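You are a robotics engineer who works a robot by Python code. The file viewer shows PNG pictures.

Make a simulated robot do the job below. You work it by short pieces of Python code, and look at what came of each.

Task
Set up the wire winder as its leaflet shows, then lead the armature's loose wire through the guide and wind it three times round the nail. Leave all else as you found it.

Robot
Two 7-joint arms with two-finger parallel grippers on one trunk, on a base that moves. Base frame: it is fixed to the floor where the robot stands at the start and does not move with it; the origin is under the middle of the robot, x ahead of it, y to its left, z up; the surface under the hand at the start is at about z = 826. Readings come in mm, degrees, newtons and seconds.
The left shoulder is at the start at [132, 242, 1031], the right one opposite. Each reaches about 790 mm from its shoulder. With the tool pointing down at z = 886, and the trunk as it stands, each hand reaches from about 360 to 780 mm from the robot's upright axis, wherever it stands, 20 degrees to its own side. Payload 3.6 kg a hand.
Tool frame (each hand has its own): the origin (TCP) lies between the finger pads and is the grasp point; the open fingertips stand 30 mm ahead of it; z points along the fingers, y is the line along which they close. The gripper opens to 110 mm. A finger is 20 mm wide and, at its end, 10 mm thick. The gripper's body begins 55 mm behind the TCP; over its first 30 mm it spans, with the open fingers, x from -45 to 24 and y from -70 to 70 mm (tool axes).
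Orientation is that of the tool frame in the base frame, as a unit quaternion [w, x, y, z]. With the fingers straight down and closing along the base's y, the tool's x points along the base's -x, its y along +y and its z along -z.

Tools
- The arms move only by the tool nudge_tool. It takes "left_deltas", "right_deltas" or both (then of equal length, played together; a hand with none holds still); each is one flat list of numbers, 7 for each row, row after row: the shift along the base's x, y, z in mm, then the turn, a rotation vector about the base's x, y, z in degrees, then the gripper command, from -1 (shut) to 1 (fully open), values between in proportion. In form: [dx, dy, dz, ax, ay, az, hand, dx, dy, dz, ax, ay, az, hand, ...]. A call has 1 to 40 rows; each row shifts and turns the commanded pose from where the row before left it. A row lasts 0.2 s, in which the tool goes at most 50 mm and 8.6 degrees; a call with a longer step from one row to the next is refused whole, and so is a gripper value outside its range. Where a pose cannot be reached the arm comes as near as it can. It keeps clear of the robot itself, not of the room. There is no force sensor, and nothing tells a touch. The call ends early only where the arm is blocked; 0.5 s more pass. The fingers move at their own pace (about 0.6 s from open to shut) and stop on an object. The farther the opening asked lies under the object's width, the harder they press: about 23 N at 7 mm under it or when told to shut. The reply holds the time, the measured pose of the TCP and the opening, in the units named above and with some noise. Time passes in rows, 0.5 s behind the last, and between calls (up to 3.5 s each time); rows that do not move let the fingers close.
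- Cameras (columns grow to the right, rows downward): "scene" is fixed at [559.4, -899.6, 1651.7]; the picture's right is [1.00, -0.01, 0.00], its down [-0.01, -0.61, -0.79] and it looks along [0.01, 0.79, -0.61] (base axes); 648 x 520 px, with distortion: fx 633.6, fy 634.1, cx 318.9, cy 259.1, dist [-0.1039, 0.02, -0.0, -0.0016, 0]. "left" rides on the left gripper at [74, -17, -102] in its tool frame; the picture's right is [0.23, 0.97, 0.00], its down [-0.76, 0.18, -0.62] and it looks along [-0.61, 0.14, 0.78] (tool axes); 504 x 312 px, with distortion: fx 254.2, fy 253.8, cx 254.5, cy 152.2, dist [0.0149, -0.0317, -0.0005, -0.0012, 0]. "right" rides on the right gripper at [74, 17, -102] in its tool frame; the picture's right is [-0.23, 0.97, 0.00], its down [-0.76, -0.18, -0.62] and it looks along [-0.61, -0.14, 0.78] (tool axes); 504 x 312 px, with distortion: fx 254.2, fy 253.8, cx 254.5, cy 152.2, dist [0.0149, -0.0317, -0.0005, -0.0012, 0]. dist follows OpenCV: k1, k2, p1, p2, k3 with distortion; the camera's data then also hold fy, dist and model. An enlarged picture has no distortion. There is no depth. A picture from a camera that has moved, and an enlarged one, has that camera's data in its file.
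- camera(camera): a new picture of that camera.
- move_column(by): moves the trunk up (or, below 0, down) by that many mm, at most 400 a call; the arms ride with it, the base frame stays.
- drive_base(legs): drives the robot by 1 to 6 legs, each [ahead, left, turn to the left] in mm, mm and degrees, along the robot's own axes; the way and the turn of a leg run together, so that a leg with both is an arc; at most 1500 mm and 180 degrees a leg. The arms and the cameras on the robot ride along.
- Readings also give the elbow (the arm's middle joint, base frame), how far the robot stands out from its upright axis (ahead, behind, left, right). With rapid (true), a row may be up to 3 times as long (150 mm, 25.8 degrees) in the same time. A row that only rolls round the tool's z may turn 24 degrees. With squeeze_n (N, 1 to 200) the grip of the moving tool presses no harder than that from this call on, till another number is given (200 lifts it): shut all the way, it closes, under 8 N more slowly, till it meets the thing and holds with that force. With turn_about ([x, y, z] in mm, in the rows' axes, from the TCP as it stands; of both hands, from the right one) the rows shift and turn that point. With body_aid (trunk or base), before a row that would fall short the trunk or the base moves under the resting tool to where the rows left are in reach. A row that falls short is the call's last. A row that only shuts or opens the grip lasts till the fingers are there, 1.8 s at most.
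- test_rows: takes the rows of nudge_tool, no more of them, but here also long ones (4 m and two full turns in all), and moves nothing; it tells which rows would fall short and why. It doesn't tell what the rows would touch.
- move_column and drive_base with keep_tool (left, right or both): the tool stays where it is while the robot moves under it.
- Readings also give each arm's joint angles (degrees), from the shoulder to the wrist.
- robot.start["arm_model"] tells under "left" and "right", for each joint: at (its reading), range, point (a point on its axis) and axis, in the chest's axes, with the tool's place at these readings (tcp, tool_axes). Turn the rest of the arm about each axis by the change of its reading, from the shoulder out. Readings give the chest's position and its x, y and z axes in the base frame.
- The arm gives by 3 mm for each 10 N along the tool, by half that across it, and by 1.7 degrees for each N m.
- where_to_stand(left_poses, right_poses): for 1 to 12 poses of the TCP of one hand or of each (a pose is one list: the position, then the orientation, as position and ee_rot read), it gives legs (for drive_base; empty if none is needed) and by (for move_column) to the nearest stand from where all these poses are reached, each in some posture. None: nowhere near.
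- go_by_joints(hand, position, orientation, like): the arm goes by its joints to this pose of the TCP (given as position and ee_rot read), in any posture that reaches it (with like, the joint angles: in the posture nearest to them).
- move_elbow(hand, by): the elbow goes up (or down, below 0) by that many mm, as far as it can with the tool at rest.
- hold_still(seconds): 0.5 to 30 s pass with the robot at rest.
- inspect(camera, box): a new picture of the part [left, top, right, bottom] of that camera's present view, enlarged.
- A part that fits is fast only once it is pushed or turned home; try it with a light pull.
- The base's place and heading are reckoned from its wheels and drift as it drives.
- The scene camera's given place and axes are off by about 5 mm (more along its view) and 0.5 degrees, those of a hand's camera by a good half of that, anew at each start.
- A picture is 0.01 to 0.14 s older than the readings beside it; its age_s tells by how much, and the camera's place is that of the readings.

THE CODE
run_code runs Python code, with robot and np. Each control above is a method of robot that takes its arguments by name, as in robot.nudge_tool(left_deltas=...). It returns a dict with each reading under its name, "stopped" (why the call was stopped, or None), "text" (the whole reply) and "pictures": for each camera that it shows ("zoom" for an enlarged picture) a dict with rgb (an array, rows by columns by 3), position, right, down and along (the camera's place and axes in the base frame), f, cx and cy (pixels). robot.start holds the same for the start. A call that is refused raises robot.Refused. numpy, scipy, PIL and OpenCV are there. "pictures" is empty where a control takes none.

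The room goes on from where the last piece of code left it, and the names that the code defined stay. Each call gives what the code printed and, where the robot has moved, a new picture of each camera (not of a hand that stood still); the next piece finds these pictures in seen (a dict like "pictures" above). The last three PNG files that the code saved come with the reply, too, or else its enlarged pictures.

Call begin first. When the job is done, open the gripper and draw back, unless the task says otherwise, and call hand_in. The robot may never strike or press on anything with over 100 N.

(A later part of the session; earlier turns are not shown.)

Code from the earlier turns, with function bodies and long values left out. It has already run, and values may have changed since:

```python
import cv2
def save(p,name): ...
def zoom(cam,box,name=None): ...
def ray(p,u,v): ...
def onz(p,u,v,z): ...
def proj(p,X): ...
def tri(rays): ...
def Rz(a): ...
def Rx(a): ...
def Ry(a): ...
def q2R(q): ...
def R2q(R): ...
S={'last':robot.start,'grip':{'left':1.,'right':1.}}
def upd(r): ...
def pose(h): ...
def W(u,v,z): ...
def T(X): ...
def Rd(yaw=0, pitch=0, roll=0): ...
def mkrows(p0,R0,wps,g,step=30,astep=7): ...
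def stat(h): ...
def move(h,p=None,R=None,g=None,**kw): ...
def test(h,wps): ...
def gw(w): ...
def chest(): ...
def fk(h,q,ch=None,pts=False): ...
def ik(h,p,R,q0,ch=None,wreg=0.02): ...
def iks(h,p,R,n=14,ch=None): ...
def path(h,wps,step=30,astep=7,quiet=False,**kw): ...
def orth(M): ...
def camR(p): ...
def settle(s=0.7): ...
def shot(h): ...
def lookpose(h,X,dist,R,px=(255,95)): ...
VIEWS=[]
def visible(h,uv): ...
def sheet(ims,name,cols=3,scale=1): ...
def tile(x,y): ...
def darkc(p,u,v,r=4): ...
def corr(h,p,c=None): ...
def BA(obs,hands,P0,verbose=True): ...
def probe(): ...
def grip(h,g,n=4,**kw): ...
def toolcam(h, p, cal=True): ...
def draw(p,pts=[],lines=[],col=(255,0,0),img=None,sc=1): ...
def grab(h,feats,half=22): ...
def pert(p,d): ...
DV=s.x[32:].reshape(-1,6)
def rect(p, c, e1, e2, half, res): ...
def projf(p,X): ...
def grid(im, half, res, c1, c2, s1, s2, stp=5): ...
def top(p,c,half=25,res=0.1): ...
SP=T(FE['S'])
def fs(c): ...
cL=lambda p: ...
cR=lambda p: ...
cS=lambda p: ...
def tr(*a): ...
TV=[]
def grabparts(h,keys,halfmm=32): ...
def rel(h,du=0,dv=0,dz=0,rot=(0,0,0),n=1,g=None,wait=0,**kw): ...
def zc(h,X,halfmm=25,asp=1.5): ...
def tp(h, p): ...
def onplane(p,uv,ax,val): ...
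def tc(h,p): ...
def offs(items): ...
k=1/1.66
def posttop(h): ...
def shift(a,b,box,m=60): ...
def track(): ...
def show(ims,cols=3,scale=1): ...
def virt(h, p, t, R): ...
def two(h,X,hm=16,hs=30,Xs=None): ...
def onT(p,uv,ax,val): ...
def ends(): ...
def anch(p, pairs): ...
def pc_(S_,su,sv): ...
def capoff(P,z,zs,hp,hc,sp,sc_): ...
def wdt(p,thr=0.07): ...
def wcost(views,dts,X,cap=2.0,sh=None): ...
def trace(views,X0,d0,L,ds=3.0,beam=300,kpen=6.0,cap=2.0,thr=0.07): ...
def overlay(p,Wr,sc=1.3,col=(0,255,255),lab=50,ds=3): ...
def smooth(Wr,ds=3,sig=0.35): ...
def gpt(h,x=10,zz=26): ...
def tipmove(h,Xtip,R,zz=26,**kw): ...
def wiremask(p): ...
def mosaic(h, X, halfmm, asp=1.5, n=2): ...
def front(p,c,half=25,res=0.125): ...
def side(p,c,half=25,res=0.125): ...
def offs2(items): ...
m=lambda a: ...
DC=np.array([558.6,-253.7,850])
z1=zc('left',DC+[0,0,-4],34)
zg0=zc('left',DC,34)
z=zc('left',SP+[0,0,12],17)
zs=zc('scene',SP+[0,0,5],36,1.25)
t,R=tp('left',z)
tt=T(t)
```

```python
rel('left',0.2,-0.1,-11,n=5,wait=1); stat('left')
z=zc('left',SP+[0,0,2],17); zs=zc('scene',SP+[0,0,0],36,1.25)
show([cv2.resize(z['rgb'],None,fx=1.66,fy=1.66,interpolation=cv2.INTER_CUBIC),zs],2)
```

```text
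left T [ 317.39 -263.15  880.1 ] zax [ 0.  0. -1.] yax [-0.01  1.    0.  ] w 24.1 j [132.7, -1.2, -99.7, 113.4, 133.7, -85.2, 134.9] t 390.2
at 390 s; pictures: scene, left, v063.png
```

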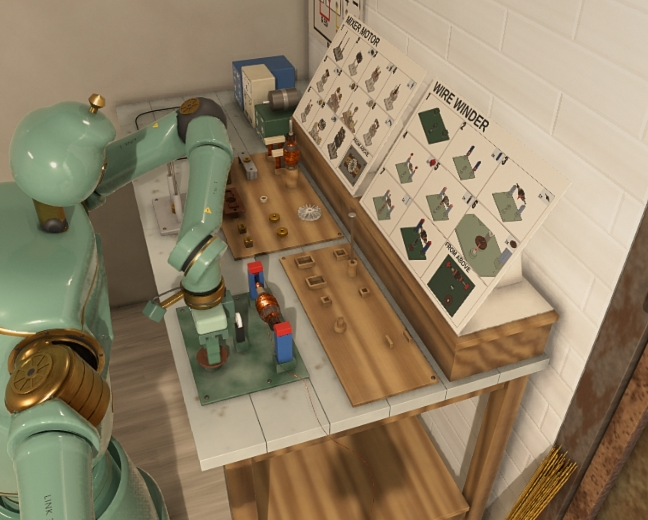

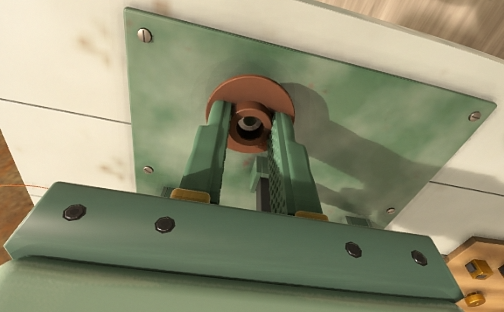

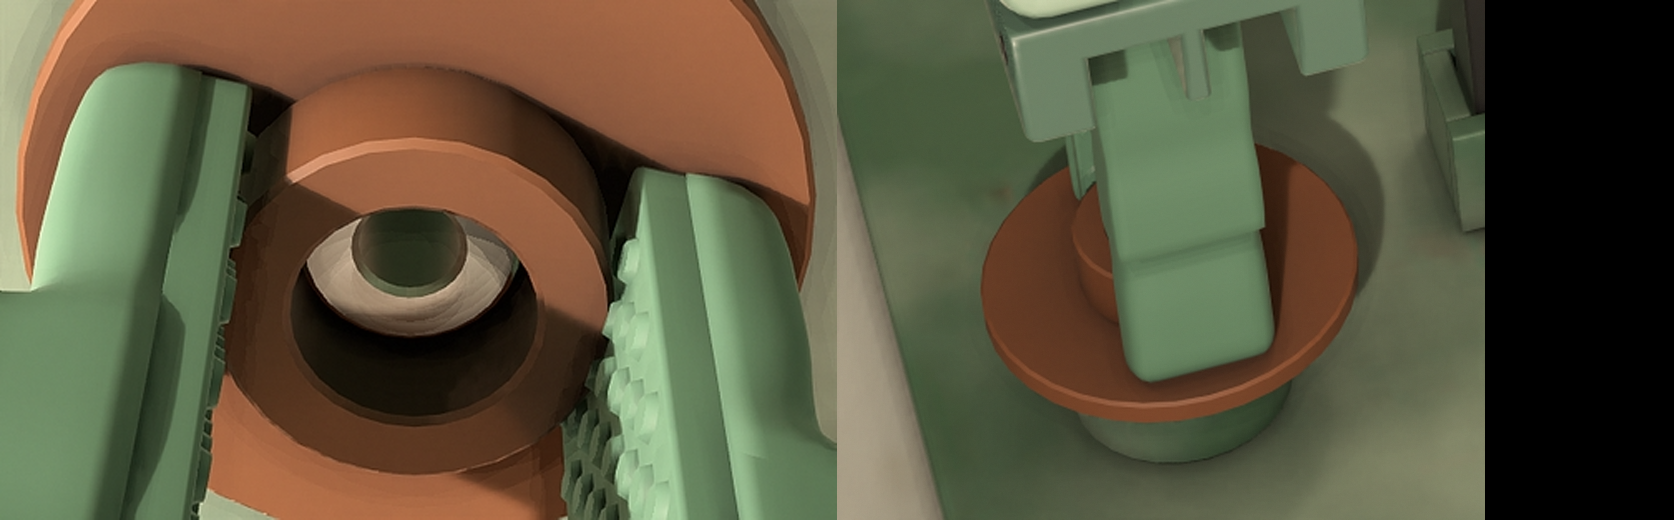

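```python
for dz in [-6,-4,-3]: rel('left',0,0,dz,n=2,wait=1); stat('left')
zs0=zc('scene',SP+[0,0,0],36,1.25)
rel('left',0,0,2.5,wait=1); stat('left'); grip('left',gw(40),n=2); rel('left',0,0,50,n=4,wait=2)
z=zc('left',SP+[0,0,-5],32); zs=zc('scene',SP+[0,0,0],36,1.25); show([zs0,zs,z],3)
```

```text
left T [ 316.6  -262.67  873.8 ] zax [ 0.  0. -1.] yax [-0.01  1.    0.  ] w 24.1 j [132.1, -1.6, -100.3, 113.4, 132.7, -84.7, 135.1] t 391.2
left T [ 317.04 -263.24  872.7 ] zax [ 0.01 -0.   -1.  ] yax [-0.01  1.   -0.  ] w 24.1 j [132.0, -1.8, -100.6, 113.4, 132.3, -84.5, 135.2] t 391.9
left T [ 317.04 -263.24  872.7 ] zax [ 0.01  0.   -1.  ] yax [-0.01  1.    0.  ] w 24.1 j [132.0, -1.9, -100.6, 113.3, 132.3, -84.5, 135.2] t 392.6
left T [ 317.16 -263.18  872.7 ] zax [ 0.  0. -1.] yax [-0.01  1.    0.  ] w 24.1 j [132.0, -1.7, -100.5, 113.5, 132.4, -84.4, 135.1] t 393.1
at 395 s; pictures: scene, left, v064.png
```

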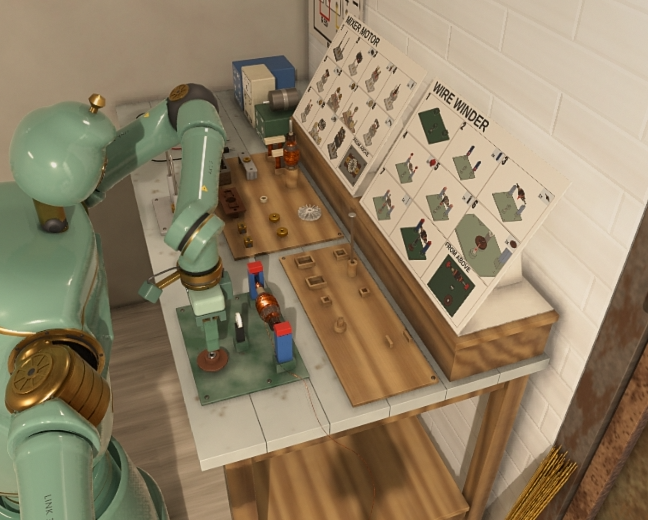

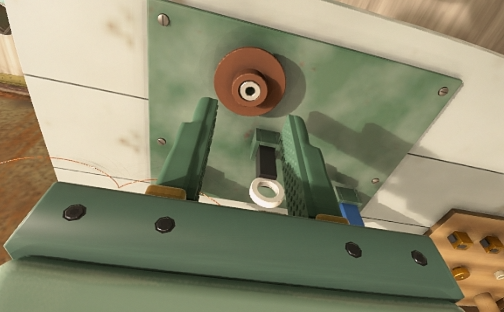

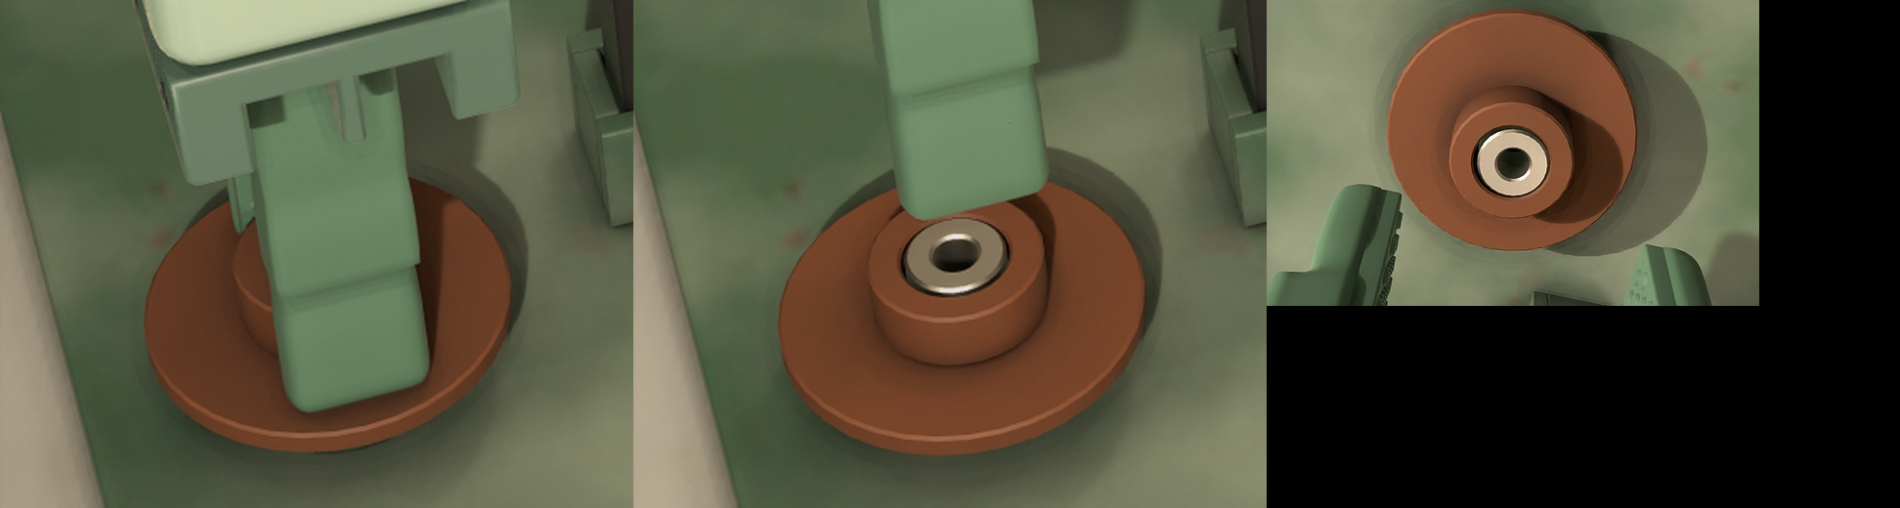

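```python
NH,e=tr((TV[1]['full'],(315.5,195.5)),(TV[2]['full'],(302,137)),(TV[3]['full'],(294,180)),(TV[4]['full'],(383,43))); print(NH,e)
test('left',[(W(400,-230,1000),Rd(0)),(W(NH[0],NH[1],1030),Rd(0)),(W(NH[0],NH[1],988),Rd(0)),(W(NH[0],NH[1],1032),Rd(0)),(W(500,-130,1100),Rd(0)),(W(317,-263,1100),Rd(0)),(W(317,-263,985),Rd(0))])
for X in [(636,-113,1032),(500,-130,1100),(317,-263,1100),(317,-263,1020)]:
    print(X,*[np.round(a,0) for a in ik('left',W(*X),Rd(0),np.array(S['last']['left_joint angles']))])
```

```text
[ 632.75 -114.65  972.43] [1.21 1.23 0.6  0.19]
left hand would fall short: row 5, 6 (row 5: joint 5 at its end (1 is at the shoulder); short by 39.0 mm and 0.0 degrees; another posture of the arm reaches the last pose; with body_aid the robot looks for a place from which the rows are in reach)
(636, -113, 1032) [ 125.    0.  -78.   32.  145. -143.   90.] 0.0
(500, -130, 1100) [ 140.   18.  -88.   79.  164. -131.  113.] 11.0
(317, -263, 1100) [ 143.    2.  -73.   97.  164. -121.  145.] 17.0
(317, -263, 1020) [ 142.    2.  -84.  103.  158. -107.  137.] 0.0
at 395 s; pictures: scene
```

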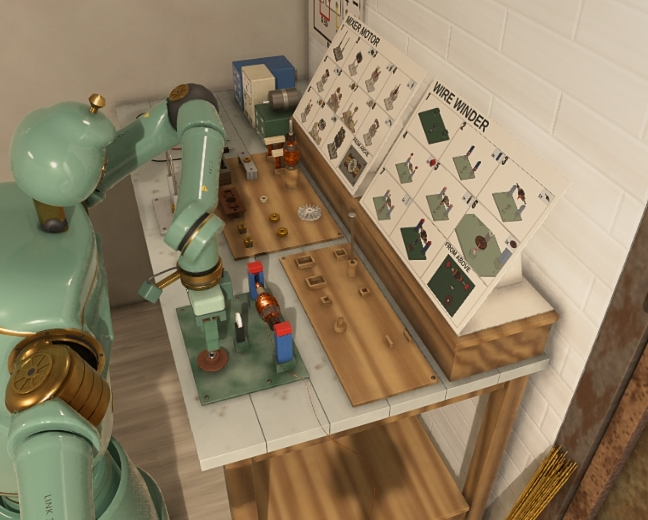

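```python
Rn=Rd(0,4)
test('left',[(W(400,-230,1000),Rn),(W(NH[0],NH[1],1025),Rn),(W(NH[0],NH[1],990),Rn),(W(NH[0],NH[1],1035),Rn),(W(520,-60,1040),Rn),(W(380,-70,1040),Rn),(W(317,-160,1040),Rn),(W(317,-263,1040),Rn),(W(317,-263,985),Rn)])
G=NH+[0,0,-1]-21*T(Rn[:,2])
path('left',[(W(317,-263,985),Rd(0)),(W(420,-200,1015),Rn,gw(36)),(W(600,G[1],1020),Rn),(W(G[0],G[1],1020),Rn)]); settle(0.7)
z1=zc('left',NH,20); t,R=tp('left',z1); print(T(t)); zs=zc('scene',NH+[0,0,-50],90,0.8)
show([z1,top(z1,NH,15,0.1),zs],3)
```

```text
every row is in reach
left T [ 631.52 -113.89 1019.8 ] zax [ 0.06 -0.   -1.  ] yax [ 0.01  1.   -0.  ] w 36.3 j [129.9, 7.0, -95.8, 47.7, 148.3, -123.0, 83.8] t 399.4
[ 629.38 -115.62 1020.34]
at 400 s; pictures: scene, left, v065.png
```

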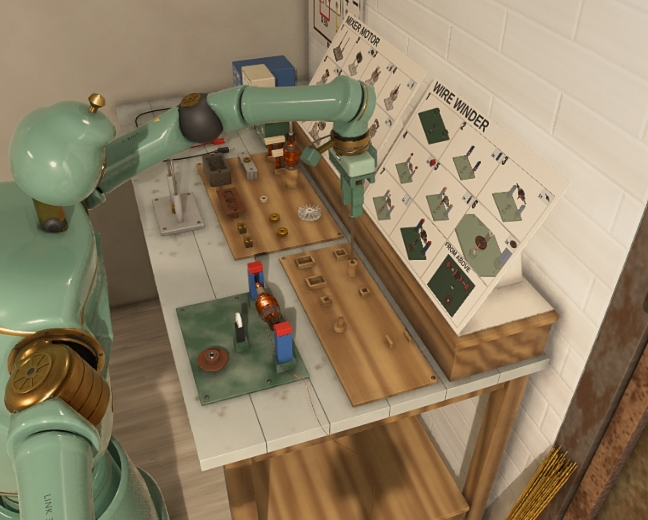

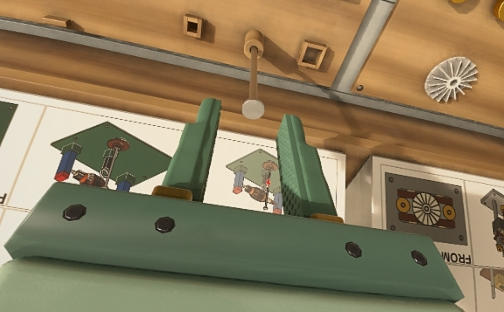

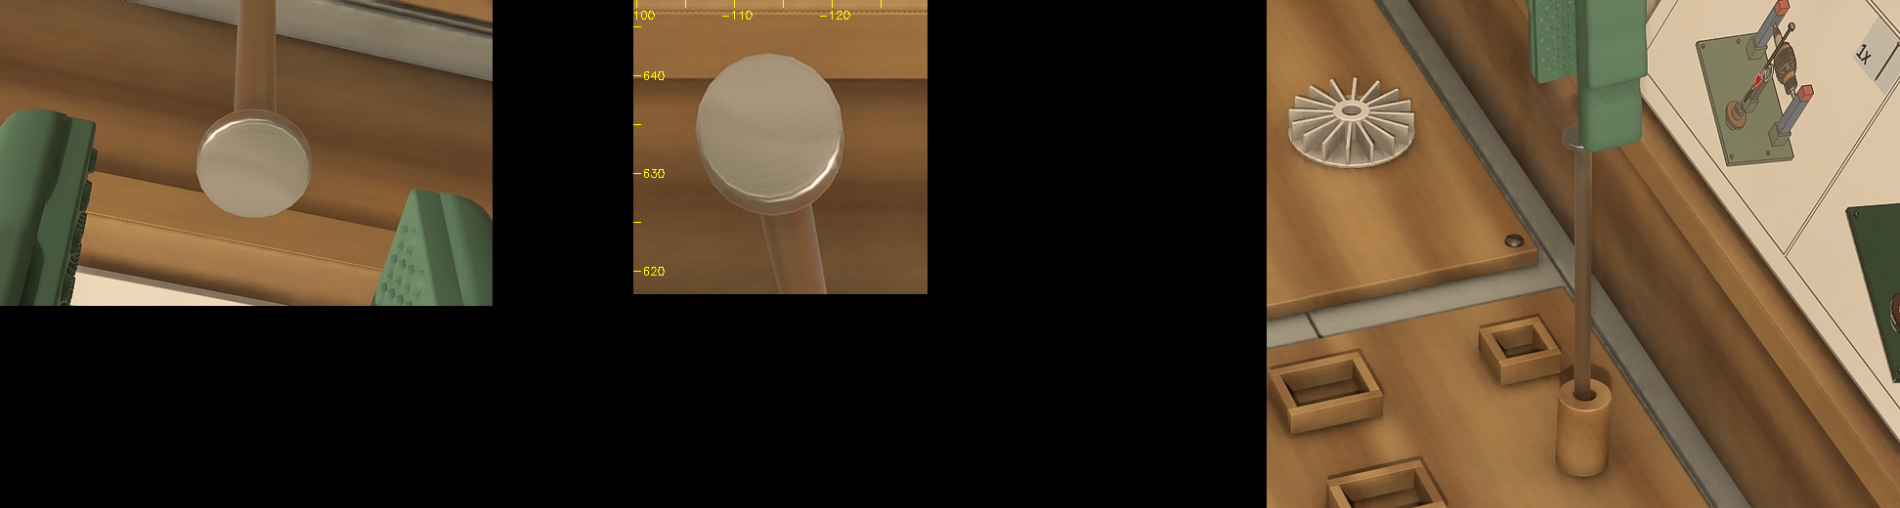

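```python
rel('left',2.0,1.9,0); rel('left',0,0,-26,n=4,wait=2); stat('left'); z0=zc('left',NH,20)
print(grip('left',-1,n=4)); z1=zc('left',NH,20); s1=zc('scene',NH+[0,0,-50],100,0.8)
rel('left',-1,0,44,n=8,wait=2); stat('left'); z2=zc('left',NH+[0,0,-30],50); s2=zc('scene',NH+[0,0,-30],100,0.8)
show([z0,z1,z2,s1,s2],3)
```

```text
left T [ 634.59 -113.24  993.2 ] zax [ 0.06 -0.   -1.  ] yax [ 0.01  1.   -0.  ] w 36.3 j [127.3, 8.6, -95.7, 51.2, 144.4, -119.2, 83.1] t 402.1
13.6
left T [ 633.96 -113.55 1037.  ] zax [ 0.06 -0.   -1.  ] yax [ 0.01  1.   -0.  ] w 13.6 j [131.1, 5.2, -95.2, 43.2, 150.5, -126.5, 83.6] t 405.5
at 406 s; pictures: scene, left, v066.png
```

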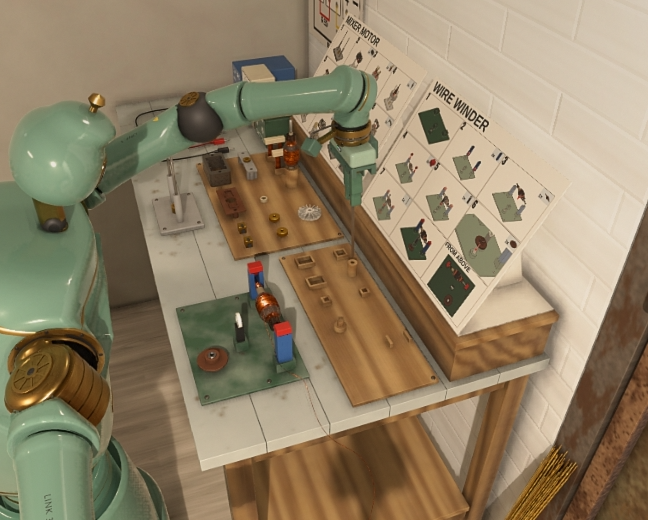

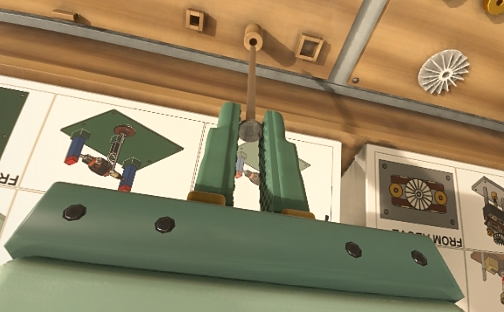

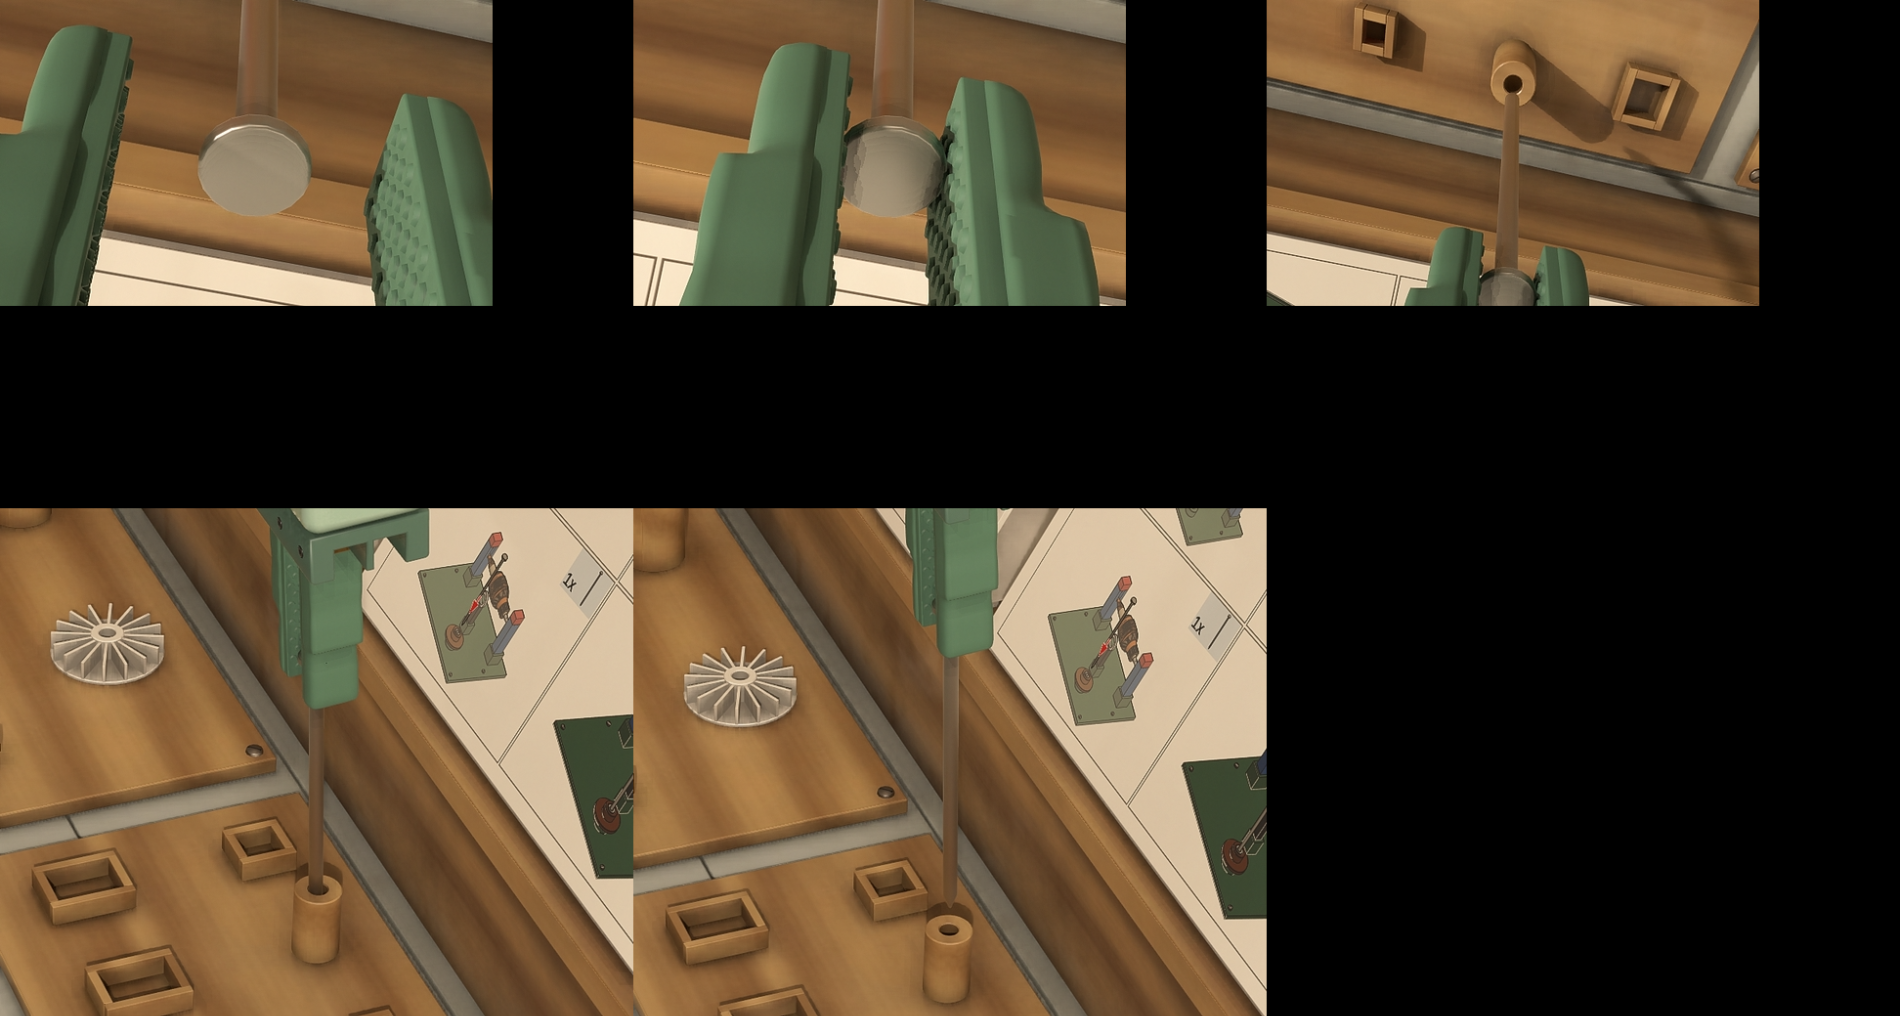

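```python
path('left',[(W(600,-105,1042),Rn),(W(520,-60,1042),Rn),(W(380,-70,1042),Rn),(W(315,-160,1042),Rn),(W(314,-263.4,1042),Rn),(W(314,-263.4,1026),Rn)],step=20); settle(1.0); stat('left')
z,zs=two('left',SP+[0,0,6],16,25); sn=zc('scene',SP+[0,0,75],90,0.8); show([sn])
```

```text
left T [ 312.42 -263.16 1025.5 ] zax [ 0.07  0.   -1.  ] yax [-0.  1.  0.] w 13.6 j [148.1, 1.7, -88.3, 105.4, 156.5, -100.3, 133.6] t 411.6
left T [ 312.61 -262.91 1025.6 ] zax [ 0.07  0.   -1.  ] yax [-0.  1.  0.] w 13.6 j [148.2, 1.8, -88.3, 105.3, 156.6, -100.4, 133.6] t 412.6
at 413 s; pictures: scene, left, v067.png, v068.png
```

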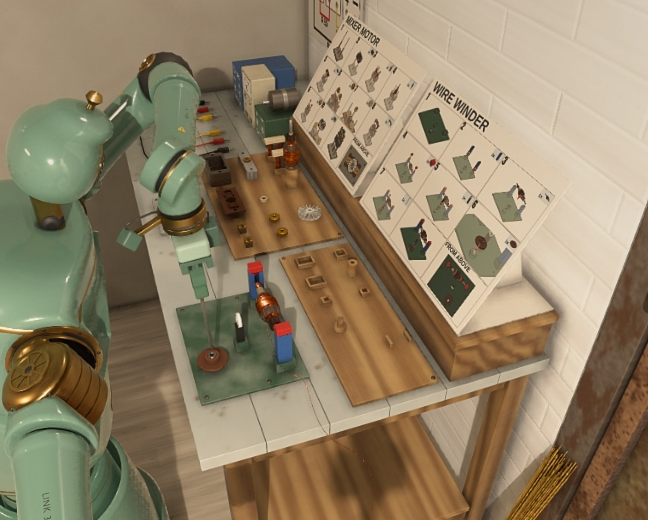

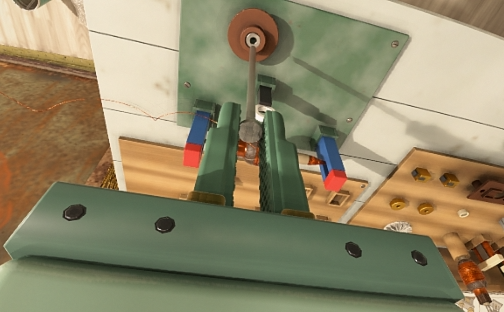

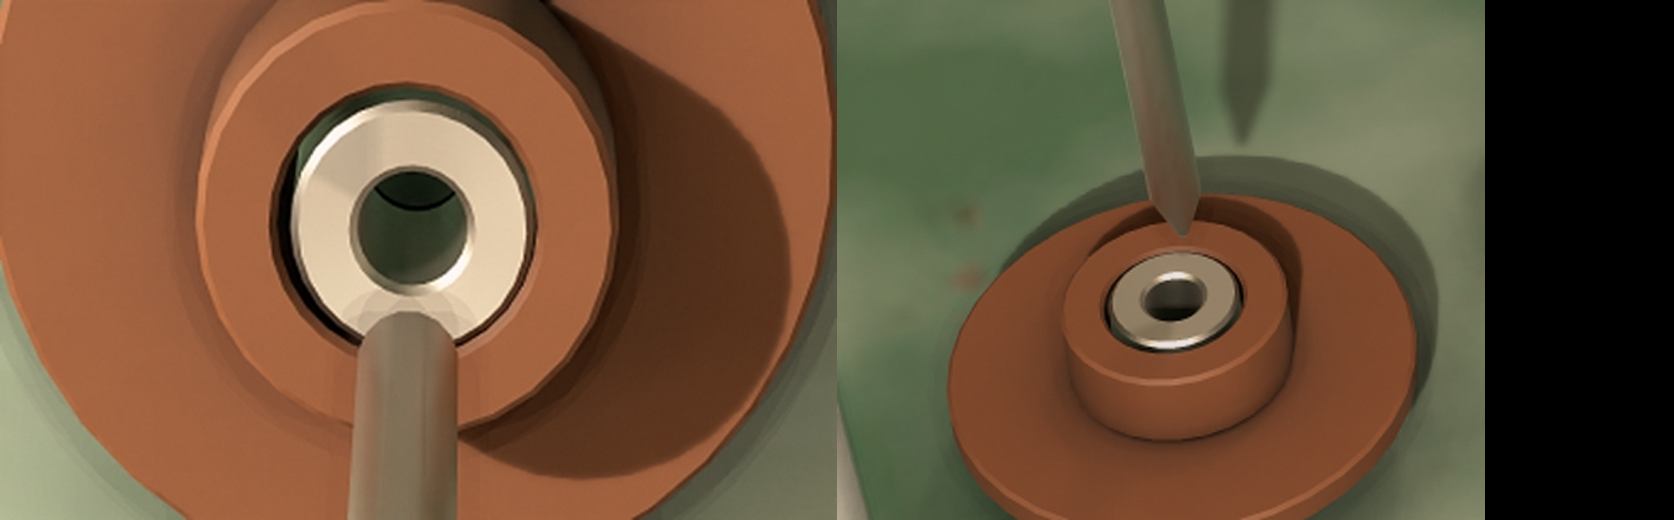

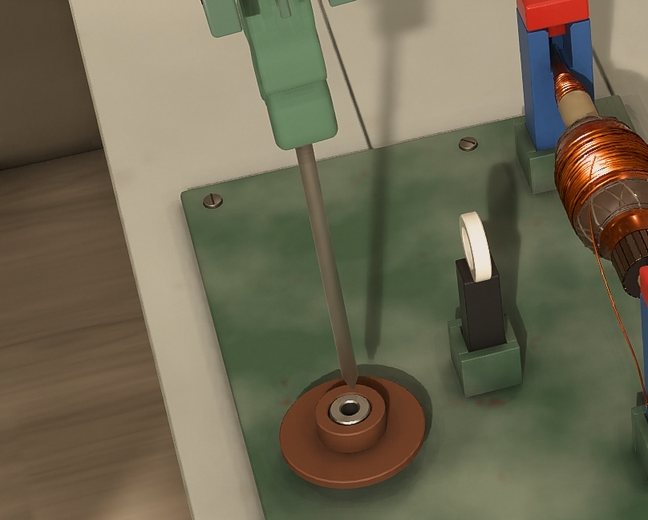

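```python
o,e=offs([(z,SP,np.array([413,229])*k,np.array([408,360])*k),(zs,SP,(1174-837,297),(1174-837,194))]); print('shoulder',o,e)
sh=SP+o
# lean from the scene picture: two points on the shaft, taken in the plane v = shoulder v
a=onT(sn,(305,148),1,sh[1]); b=onT(sn,(348,370),1,sh[1]); print(a,b,np.degrees(np.arctan2(a[0]-b[0],a[2]-b[2])))
hz=zc('left',(314,-263,1006),20); q=tc('left',hz); qs=tc('left',z)
t,R=tp('left',z); print('shoulder in tool',R.T@(W(*sh)-t)); show([hz])
```

```text
shoulder [ 1.95  0.42 16.03] [-0.   -0.24  0.21 -0.16]
[ 314.87 -262.92  979.21] [ 318.67 -262.92  870.95] -2.0095351821552416
shoulder in tool [  3.02   1.61 160.25]
at 413 s; pictures: v069.png
```

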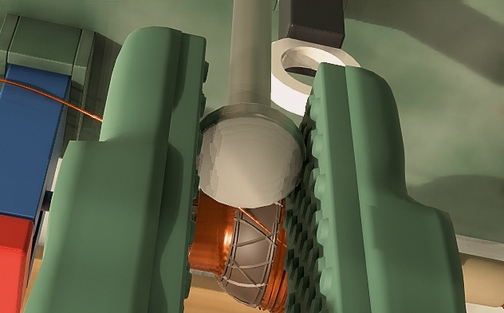

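```python
ta=[float(x) for x in (W(*sh)-pose('left')[0])]
rel('left',-1.95,-0.42,-5,rot=(-0.5,2.0,0),n=3,wait=3,turn_about=ta); stat('left')
z,zs=two('left',SP+[0,0,4],16,25)
```

```text
left T [ 315.4  -261.53 1019.9 ] zax [ 0.04 -0.01 -1.  ] yax [-0.    1.   -0.01] w 13.6 j [146.4, 2.4, -88.7, 105.2, 156.5, -100.0, 132.5] t 413.8
at 414 s; pictures: scene, left, v070.png
```

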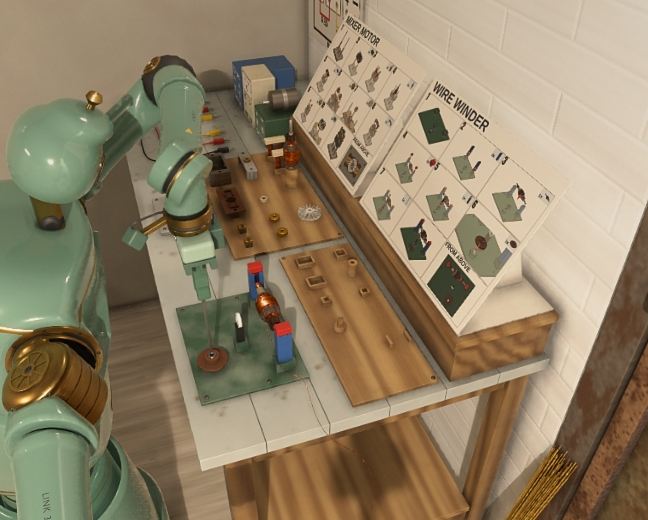

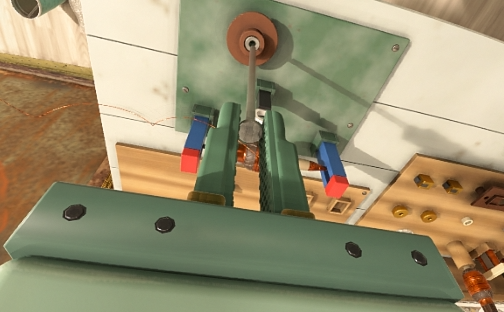

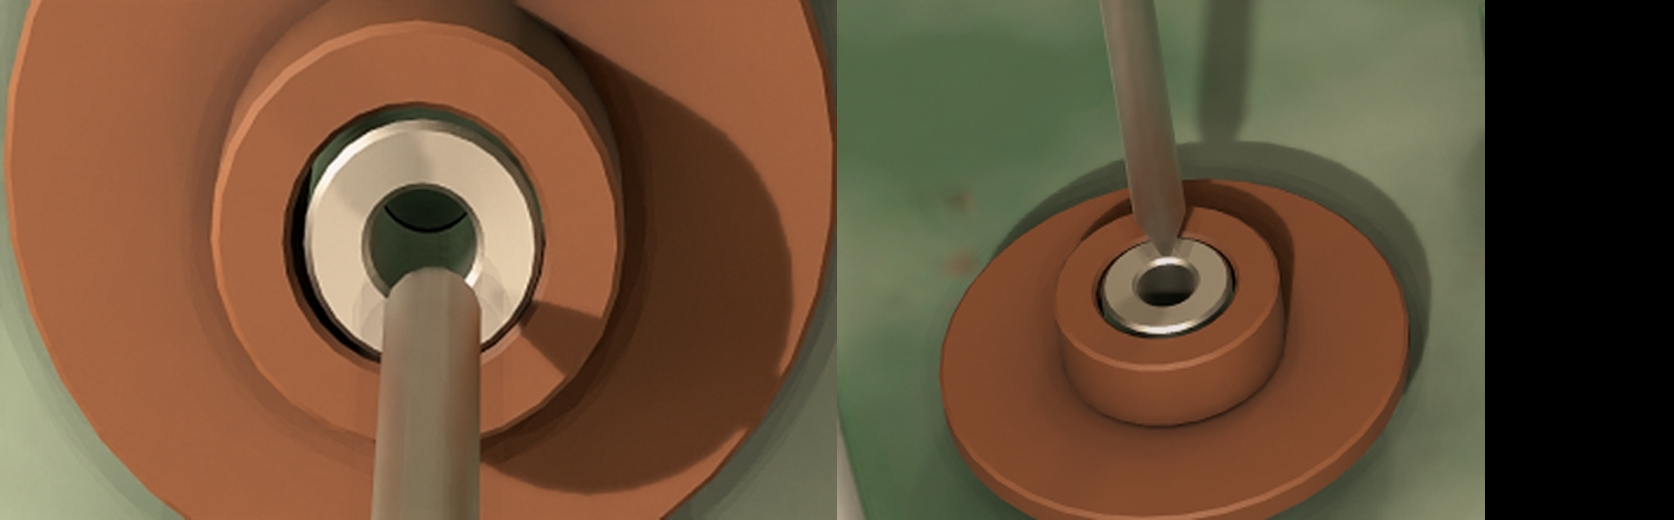

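```python
o,e=offs([(z,SP,np.array([423,245])*k,np.array([432,314])*k),(zs,SP,(1166-837,283),(1159-837,214))]); print('shoulder',o,e)
rel('left',-o[0],-o[1],0,wait=1); h0=zc('left',(315,-263,1000),20); rel('left',0,0,-16,n=6,wait=1); stat('left'); h1=zc('left',(315,-263,984),20)
z,zs=two('left',SP+[0,0,4],16,25); show([h0,h1])
```

```text
shoulder [ 0.54  0.91 10.33] [ 0.   -0.11  0.1  -0.07]
left T [ 315.27 -262.86 1004.4 ] zax [ 0.04 -0.01 -1.  ] yax [-0.    1.   -0.01] w 13.6 j [145.0, 1.9, -89.6, 106.7, 153.7, -97.9, 132.9] t 415.8
at 416 s; pictures: scene, left, v071.png, v072.png
```

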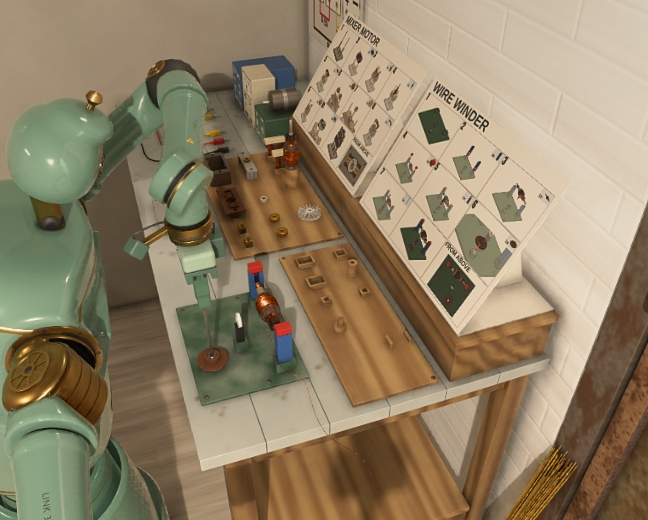

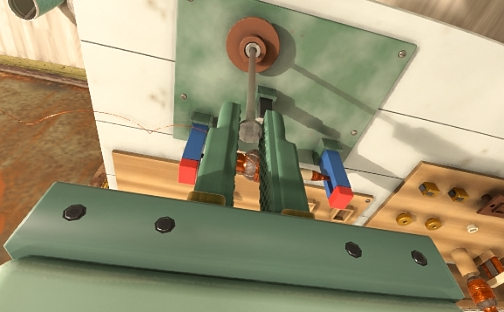

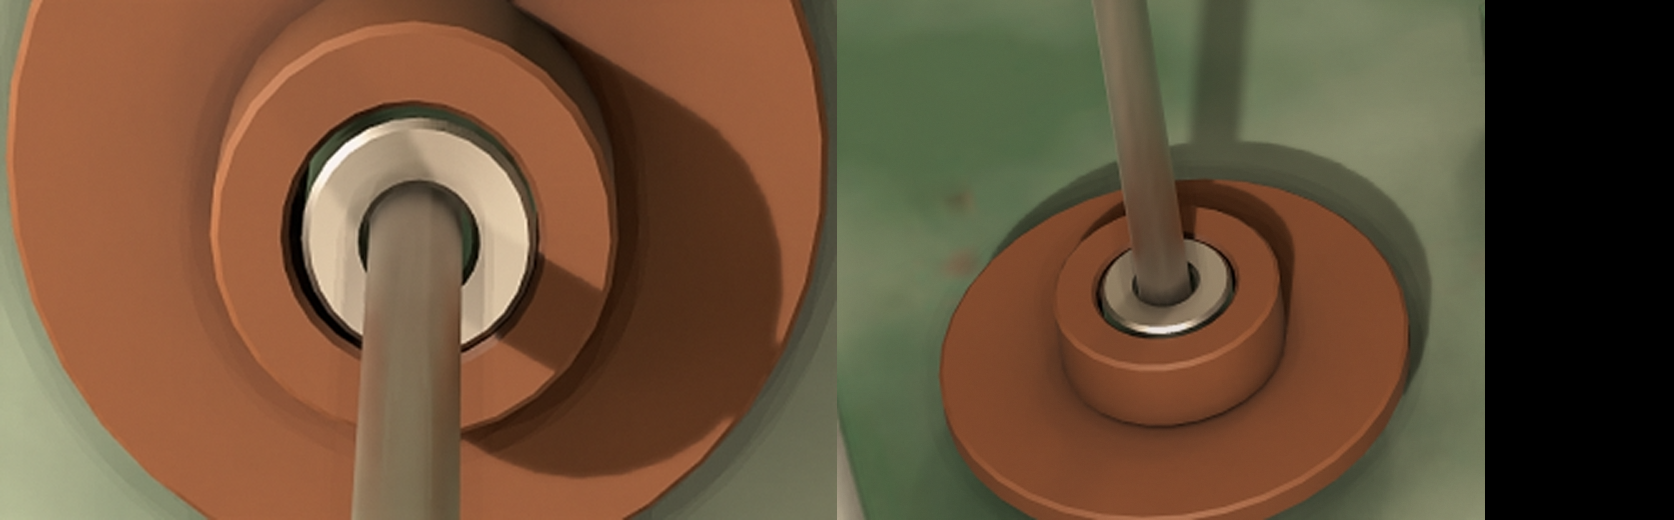

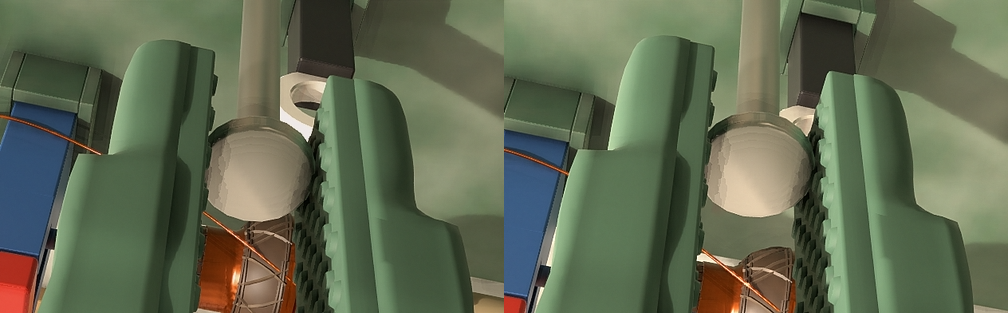

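```python
hs=[]
def hd():
    q=tc('left',shot('left')); u,v=proj(q,np.array([0,0,20.]))[0]; return corr('left',zoom('left',[u-48,v-30,u+48,v+30]))
hs.append(hd())
for dz in [-8,-3,-3,-3]:
    rel('left',0,0,dz,n=3,wait=1); stat('left'); hs.append(hd())
show(hs,3)
```

```text
left T [ 315.65 -263.3   998.  ] zax [ 0.04 -0.01 -1.  ] yax [-0.01  1.   -0.01] w 13.6 j [144.3, 1.7, -90.1, 107.5, 152.3, -96.9, 133.2] t 416.7
left T [ 314.86 -262.82  993.  ] zax [ 0.04 -0.01 -1.  ] yax [-0.    1.   -0.01] w 13.6 j [144.0, 1.6, -90.3, 107.7, 151.8, -96.5, 133.2] t 417.6
left T [ 315.18 -262.19  990.7 ] zax [ 0.04 -0.01 -1.  ] yax [-0.    1.   -0.01] w 13.6 j [143.7, 1.7, -90.5, 107.9, 151.3, -96.3, 133.2] t 418.6
left T [ 315.08 -262.16  990.7 ] zax [ 0.04 -0.01 -1.  ] yax [-0.01  1.   -0.01] w 13.6 j [143.7, 1.7, -90.5, 108.0, 151.0, -96.1, 133.3] t 419.5
at 420 s; pictures: scene, left, v073.png
```

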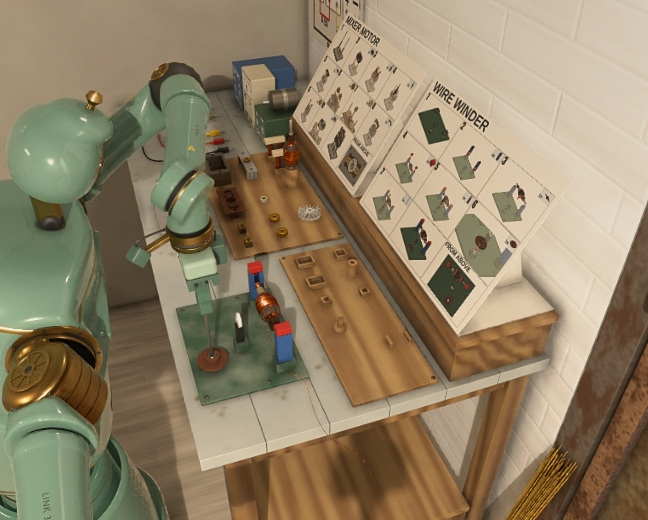

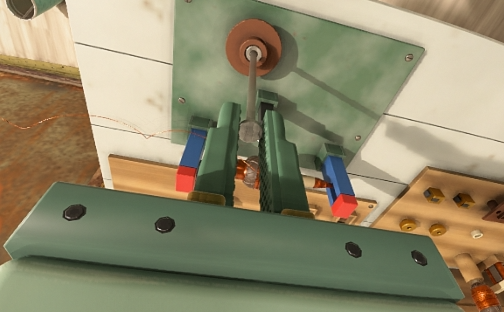

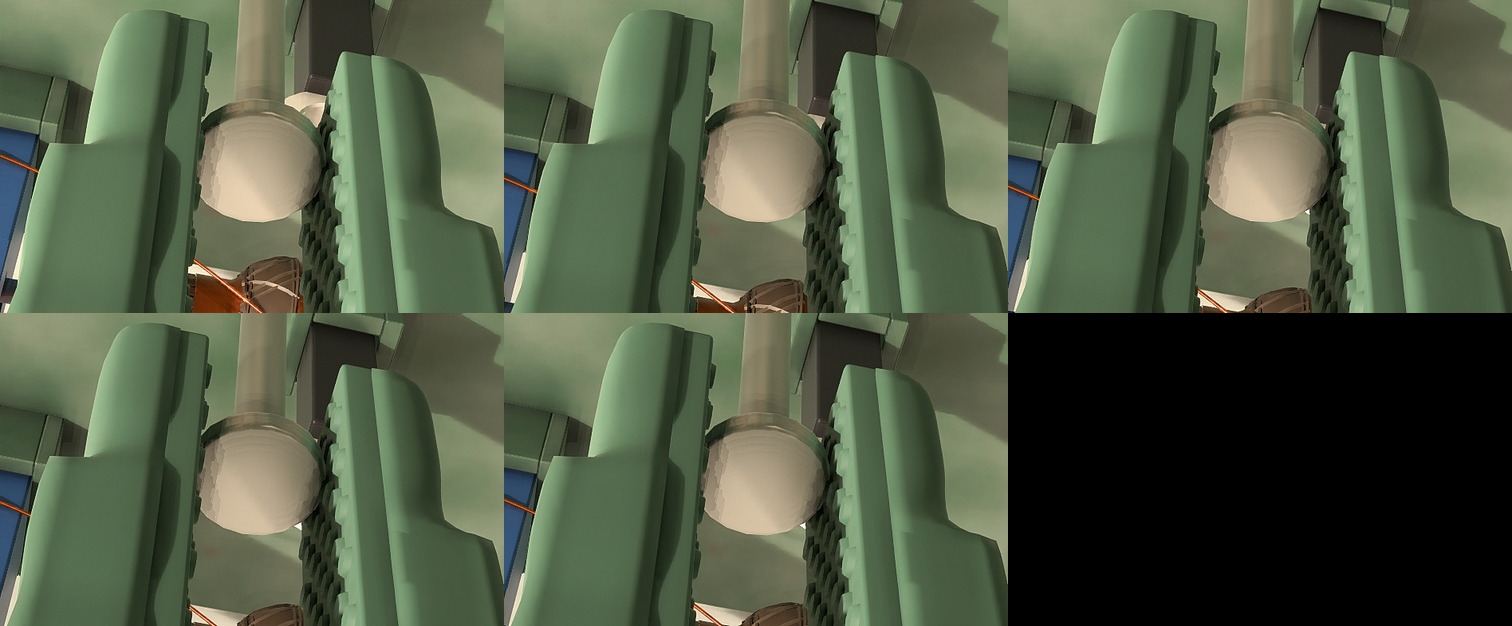

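```python
rel('left',0,0,-2,wait=1); stat('left'); rel('left',0,0,4.5,wait=1); grip('left',gw(40),n=3); rel('left',0,0,30,n=3,wait=1)
path('left',[(W(340,-170,1030),Rd(-30,8),1),(W(360,-110,1010),Rd(-60,18))]); settle(0.7)
zs=mosaic('scene',(375,-230,890),130,1.1); zl=mosaic('left',(365,-250,890),100,1.3); show([zs,zl],2)
```

```text
left T [ 315.08 -262.16  990.7 ] zax [ 0.04 -0.01 -1.  ] yax [-0.01  1.   -0.01] w 13.6 j [143.6, 1.7, -90.5, 108.1, 150.9, -96.0, 133.3] t 420.0
MISS [-1.27  0.19 -1.7 ] | ["left joints allow a turn about the tool's z of: [280.0, -130.0]", 'trunk travel left (down, up): [-151.0, 612.0]']
left T [ 358.73 -109.81 1008.3 ] zax [ 0.16 -0.28 -0.95] yax [0.87 0.5  0.  ] w 110.0 j [119.1, 38.3, -65.2, 132.3, 143.5, -112.5, 75.3] t 425.0
at 426 s; pictures: scene, left, v074.png
```

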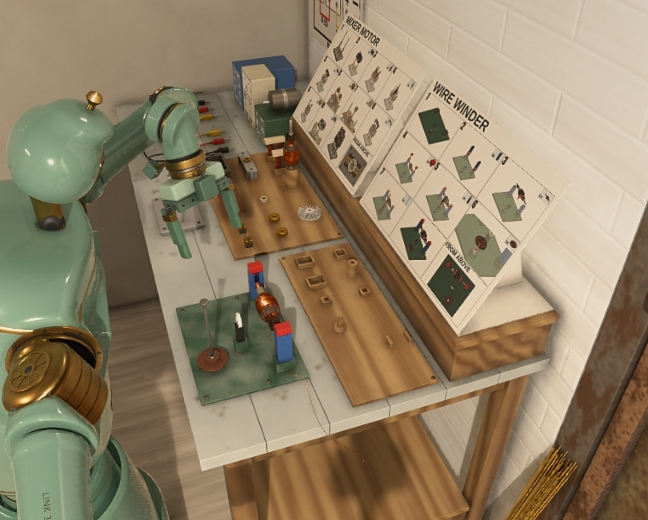

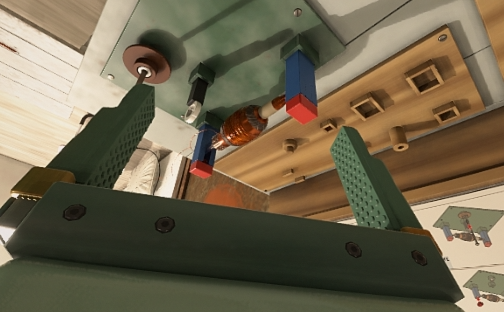

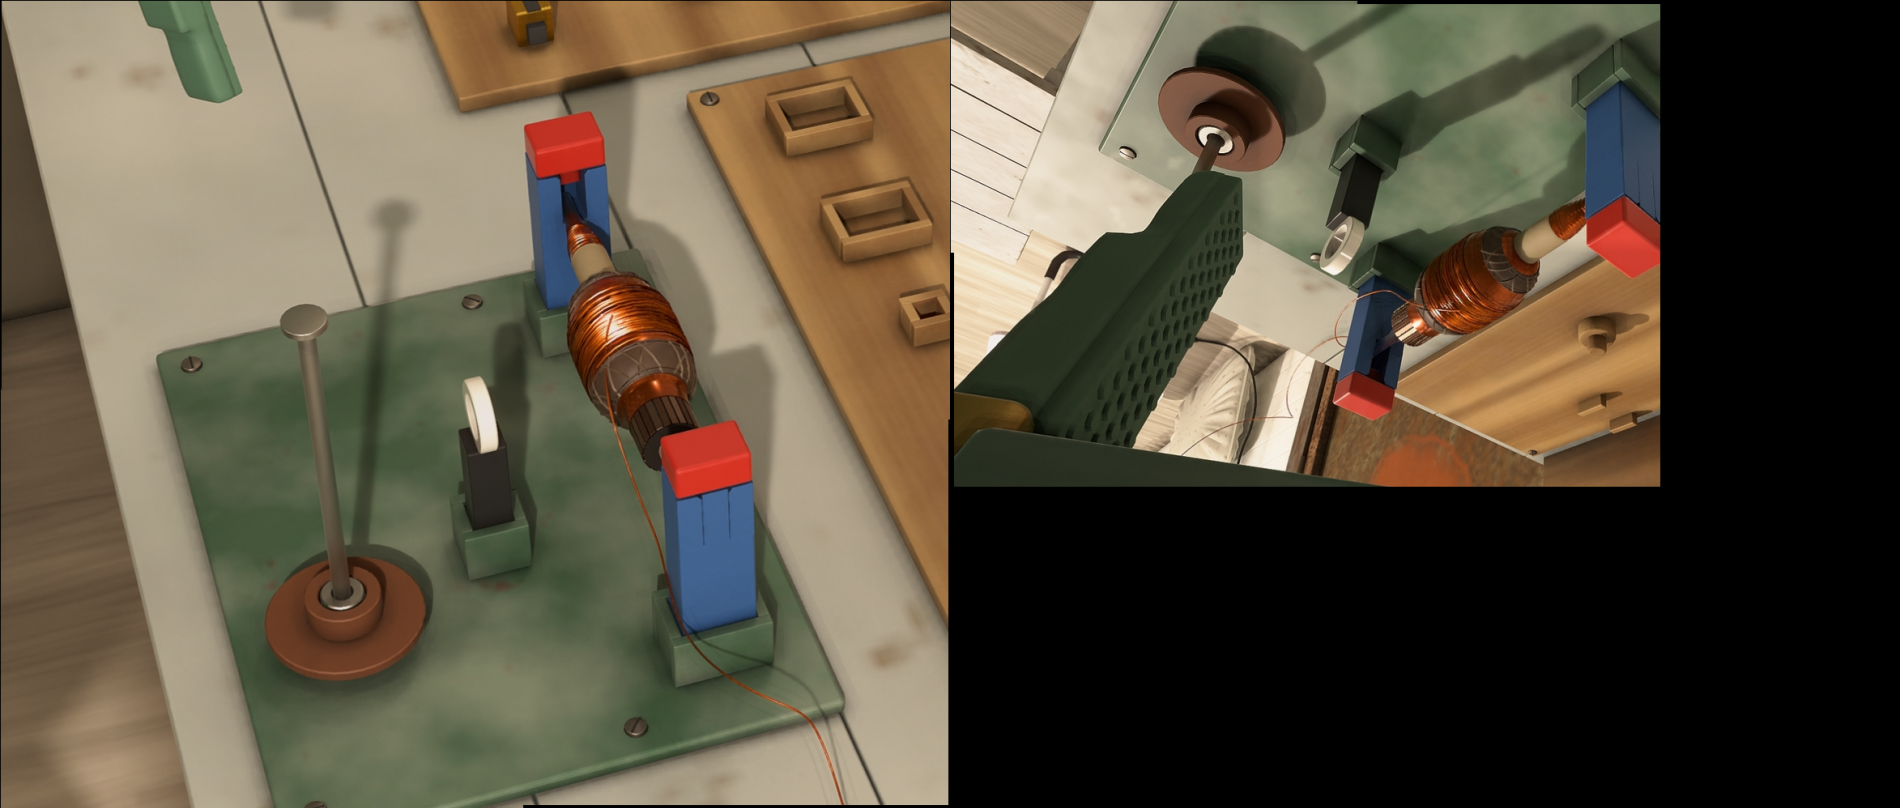

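```python
wp=[((342,-880,885),-125,6),((345,-800,890),-160,0),((350,-700,895),-185,0),((358,-600,905),-205,0)]
wps=[(W(*X)-26*Rd(y,p_)[:,2],Rd(y,p_)) for X,y,p_ in wp]
test('right',wps)
path('right',wps,step=12,astep=4); settle(0.5)
move('left',W(400,-150,1040),Rd(-80,25)); settle(0.5)
zs=mosaic('scene',(450,-450,860),260,1.2); zl=cL(shot('left')); show([zs],1)
```

```text
every row is in reach
right T [ 357.95 -599.3   929.4 ] zax [ 0. -0. -1.] yax [-0.42 -0.91  0.  ] w 0.0 j [136.1, 89.3, -99.6, 126.9, -126.7, 131.8, 15.7] t 432.9
left T [ 400.76 -150.32 1039.7 ] zax [ 0.07 -0.42 -0.91] yax [ 0.99  0.17 -0.  ] w 110.0 j [112.0, 29.9, -56.9, 117.5, 144.2, -116.0, 51.1] t 434.6
at 435 s; pictures: scene, right, left, v075.png
```

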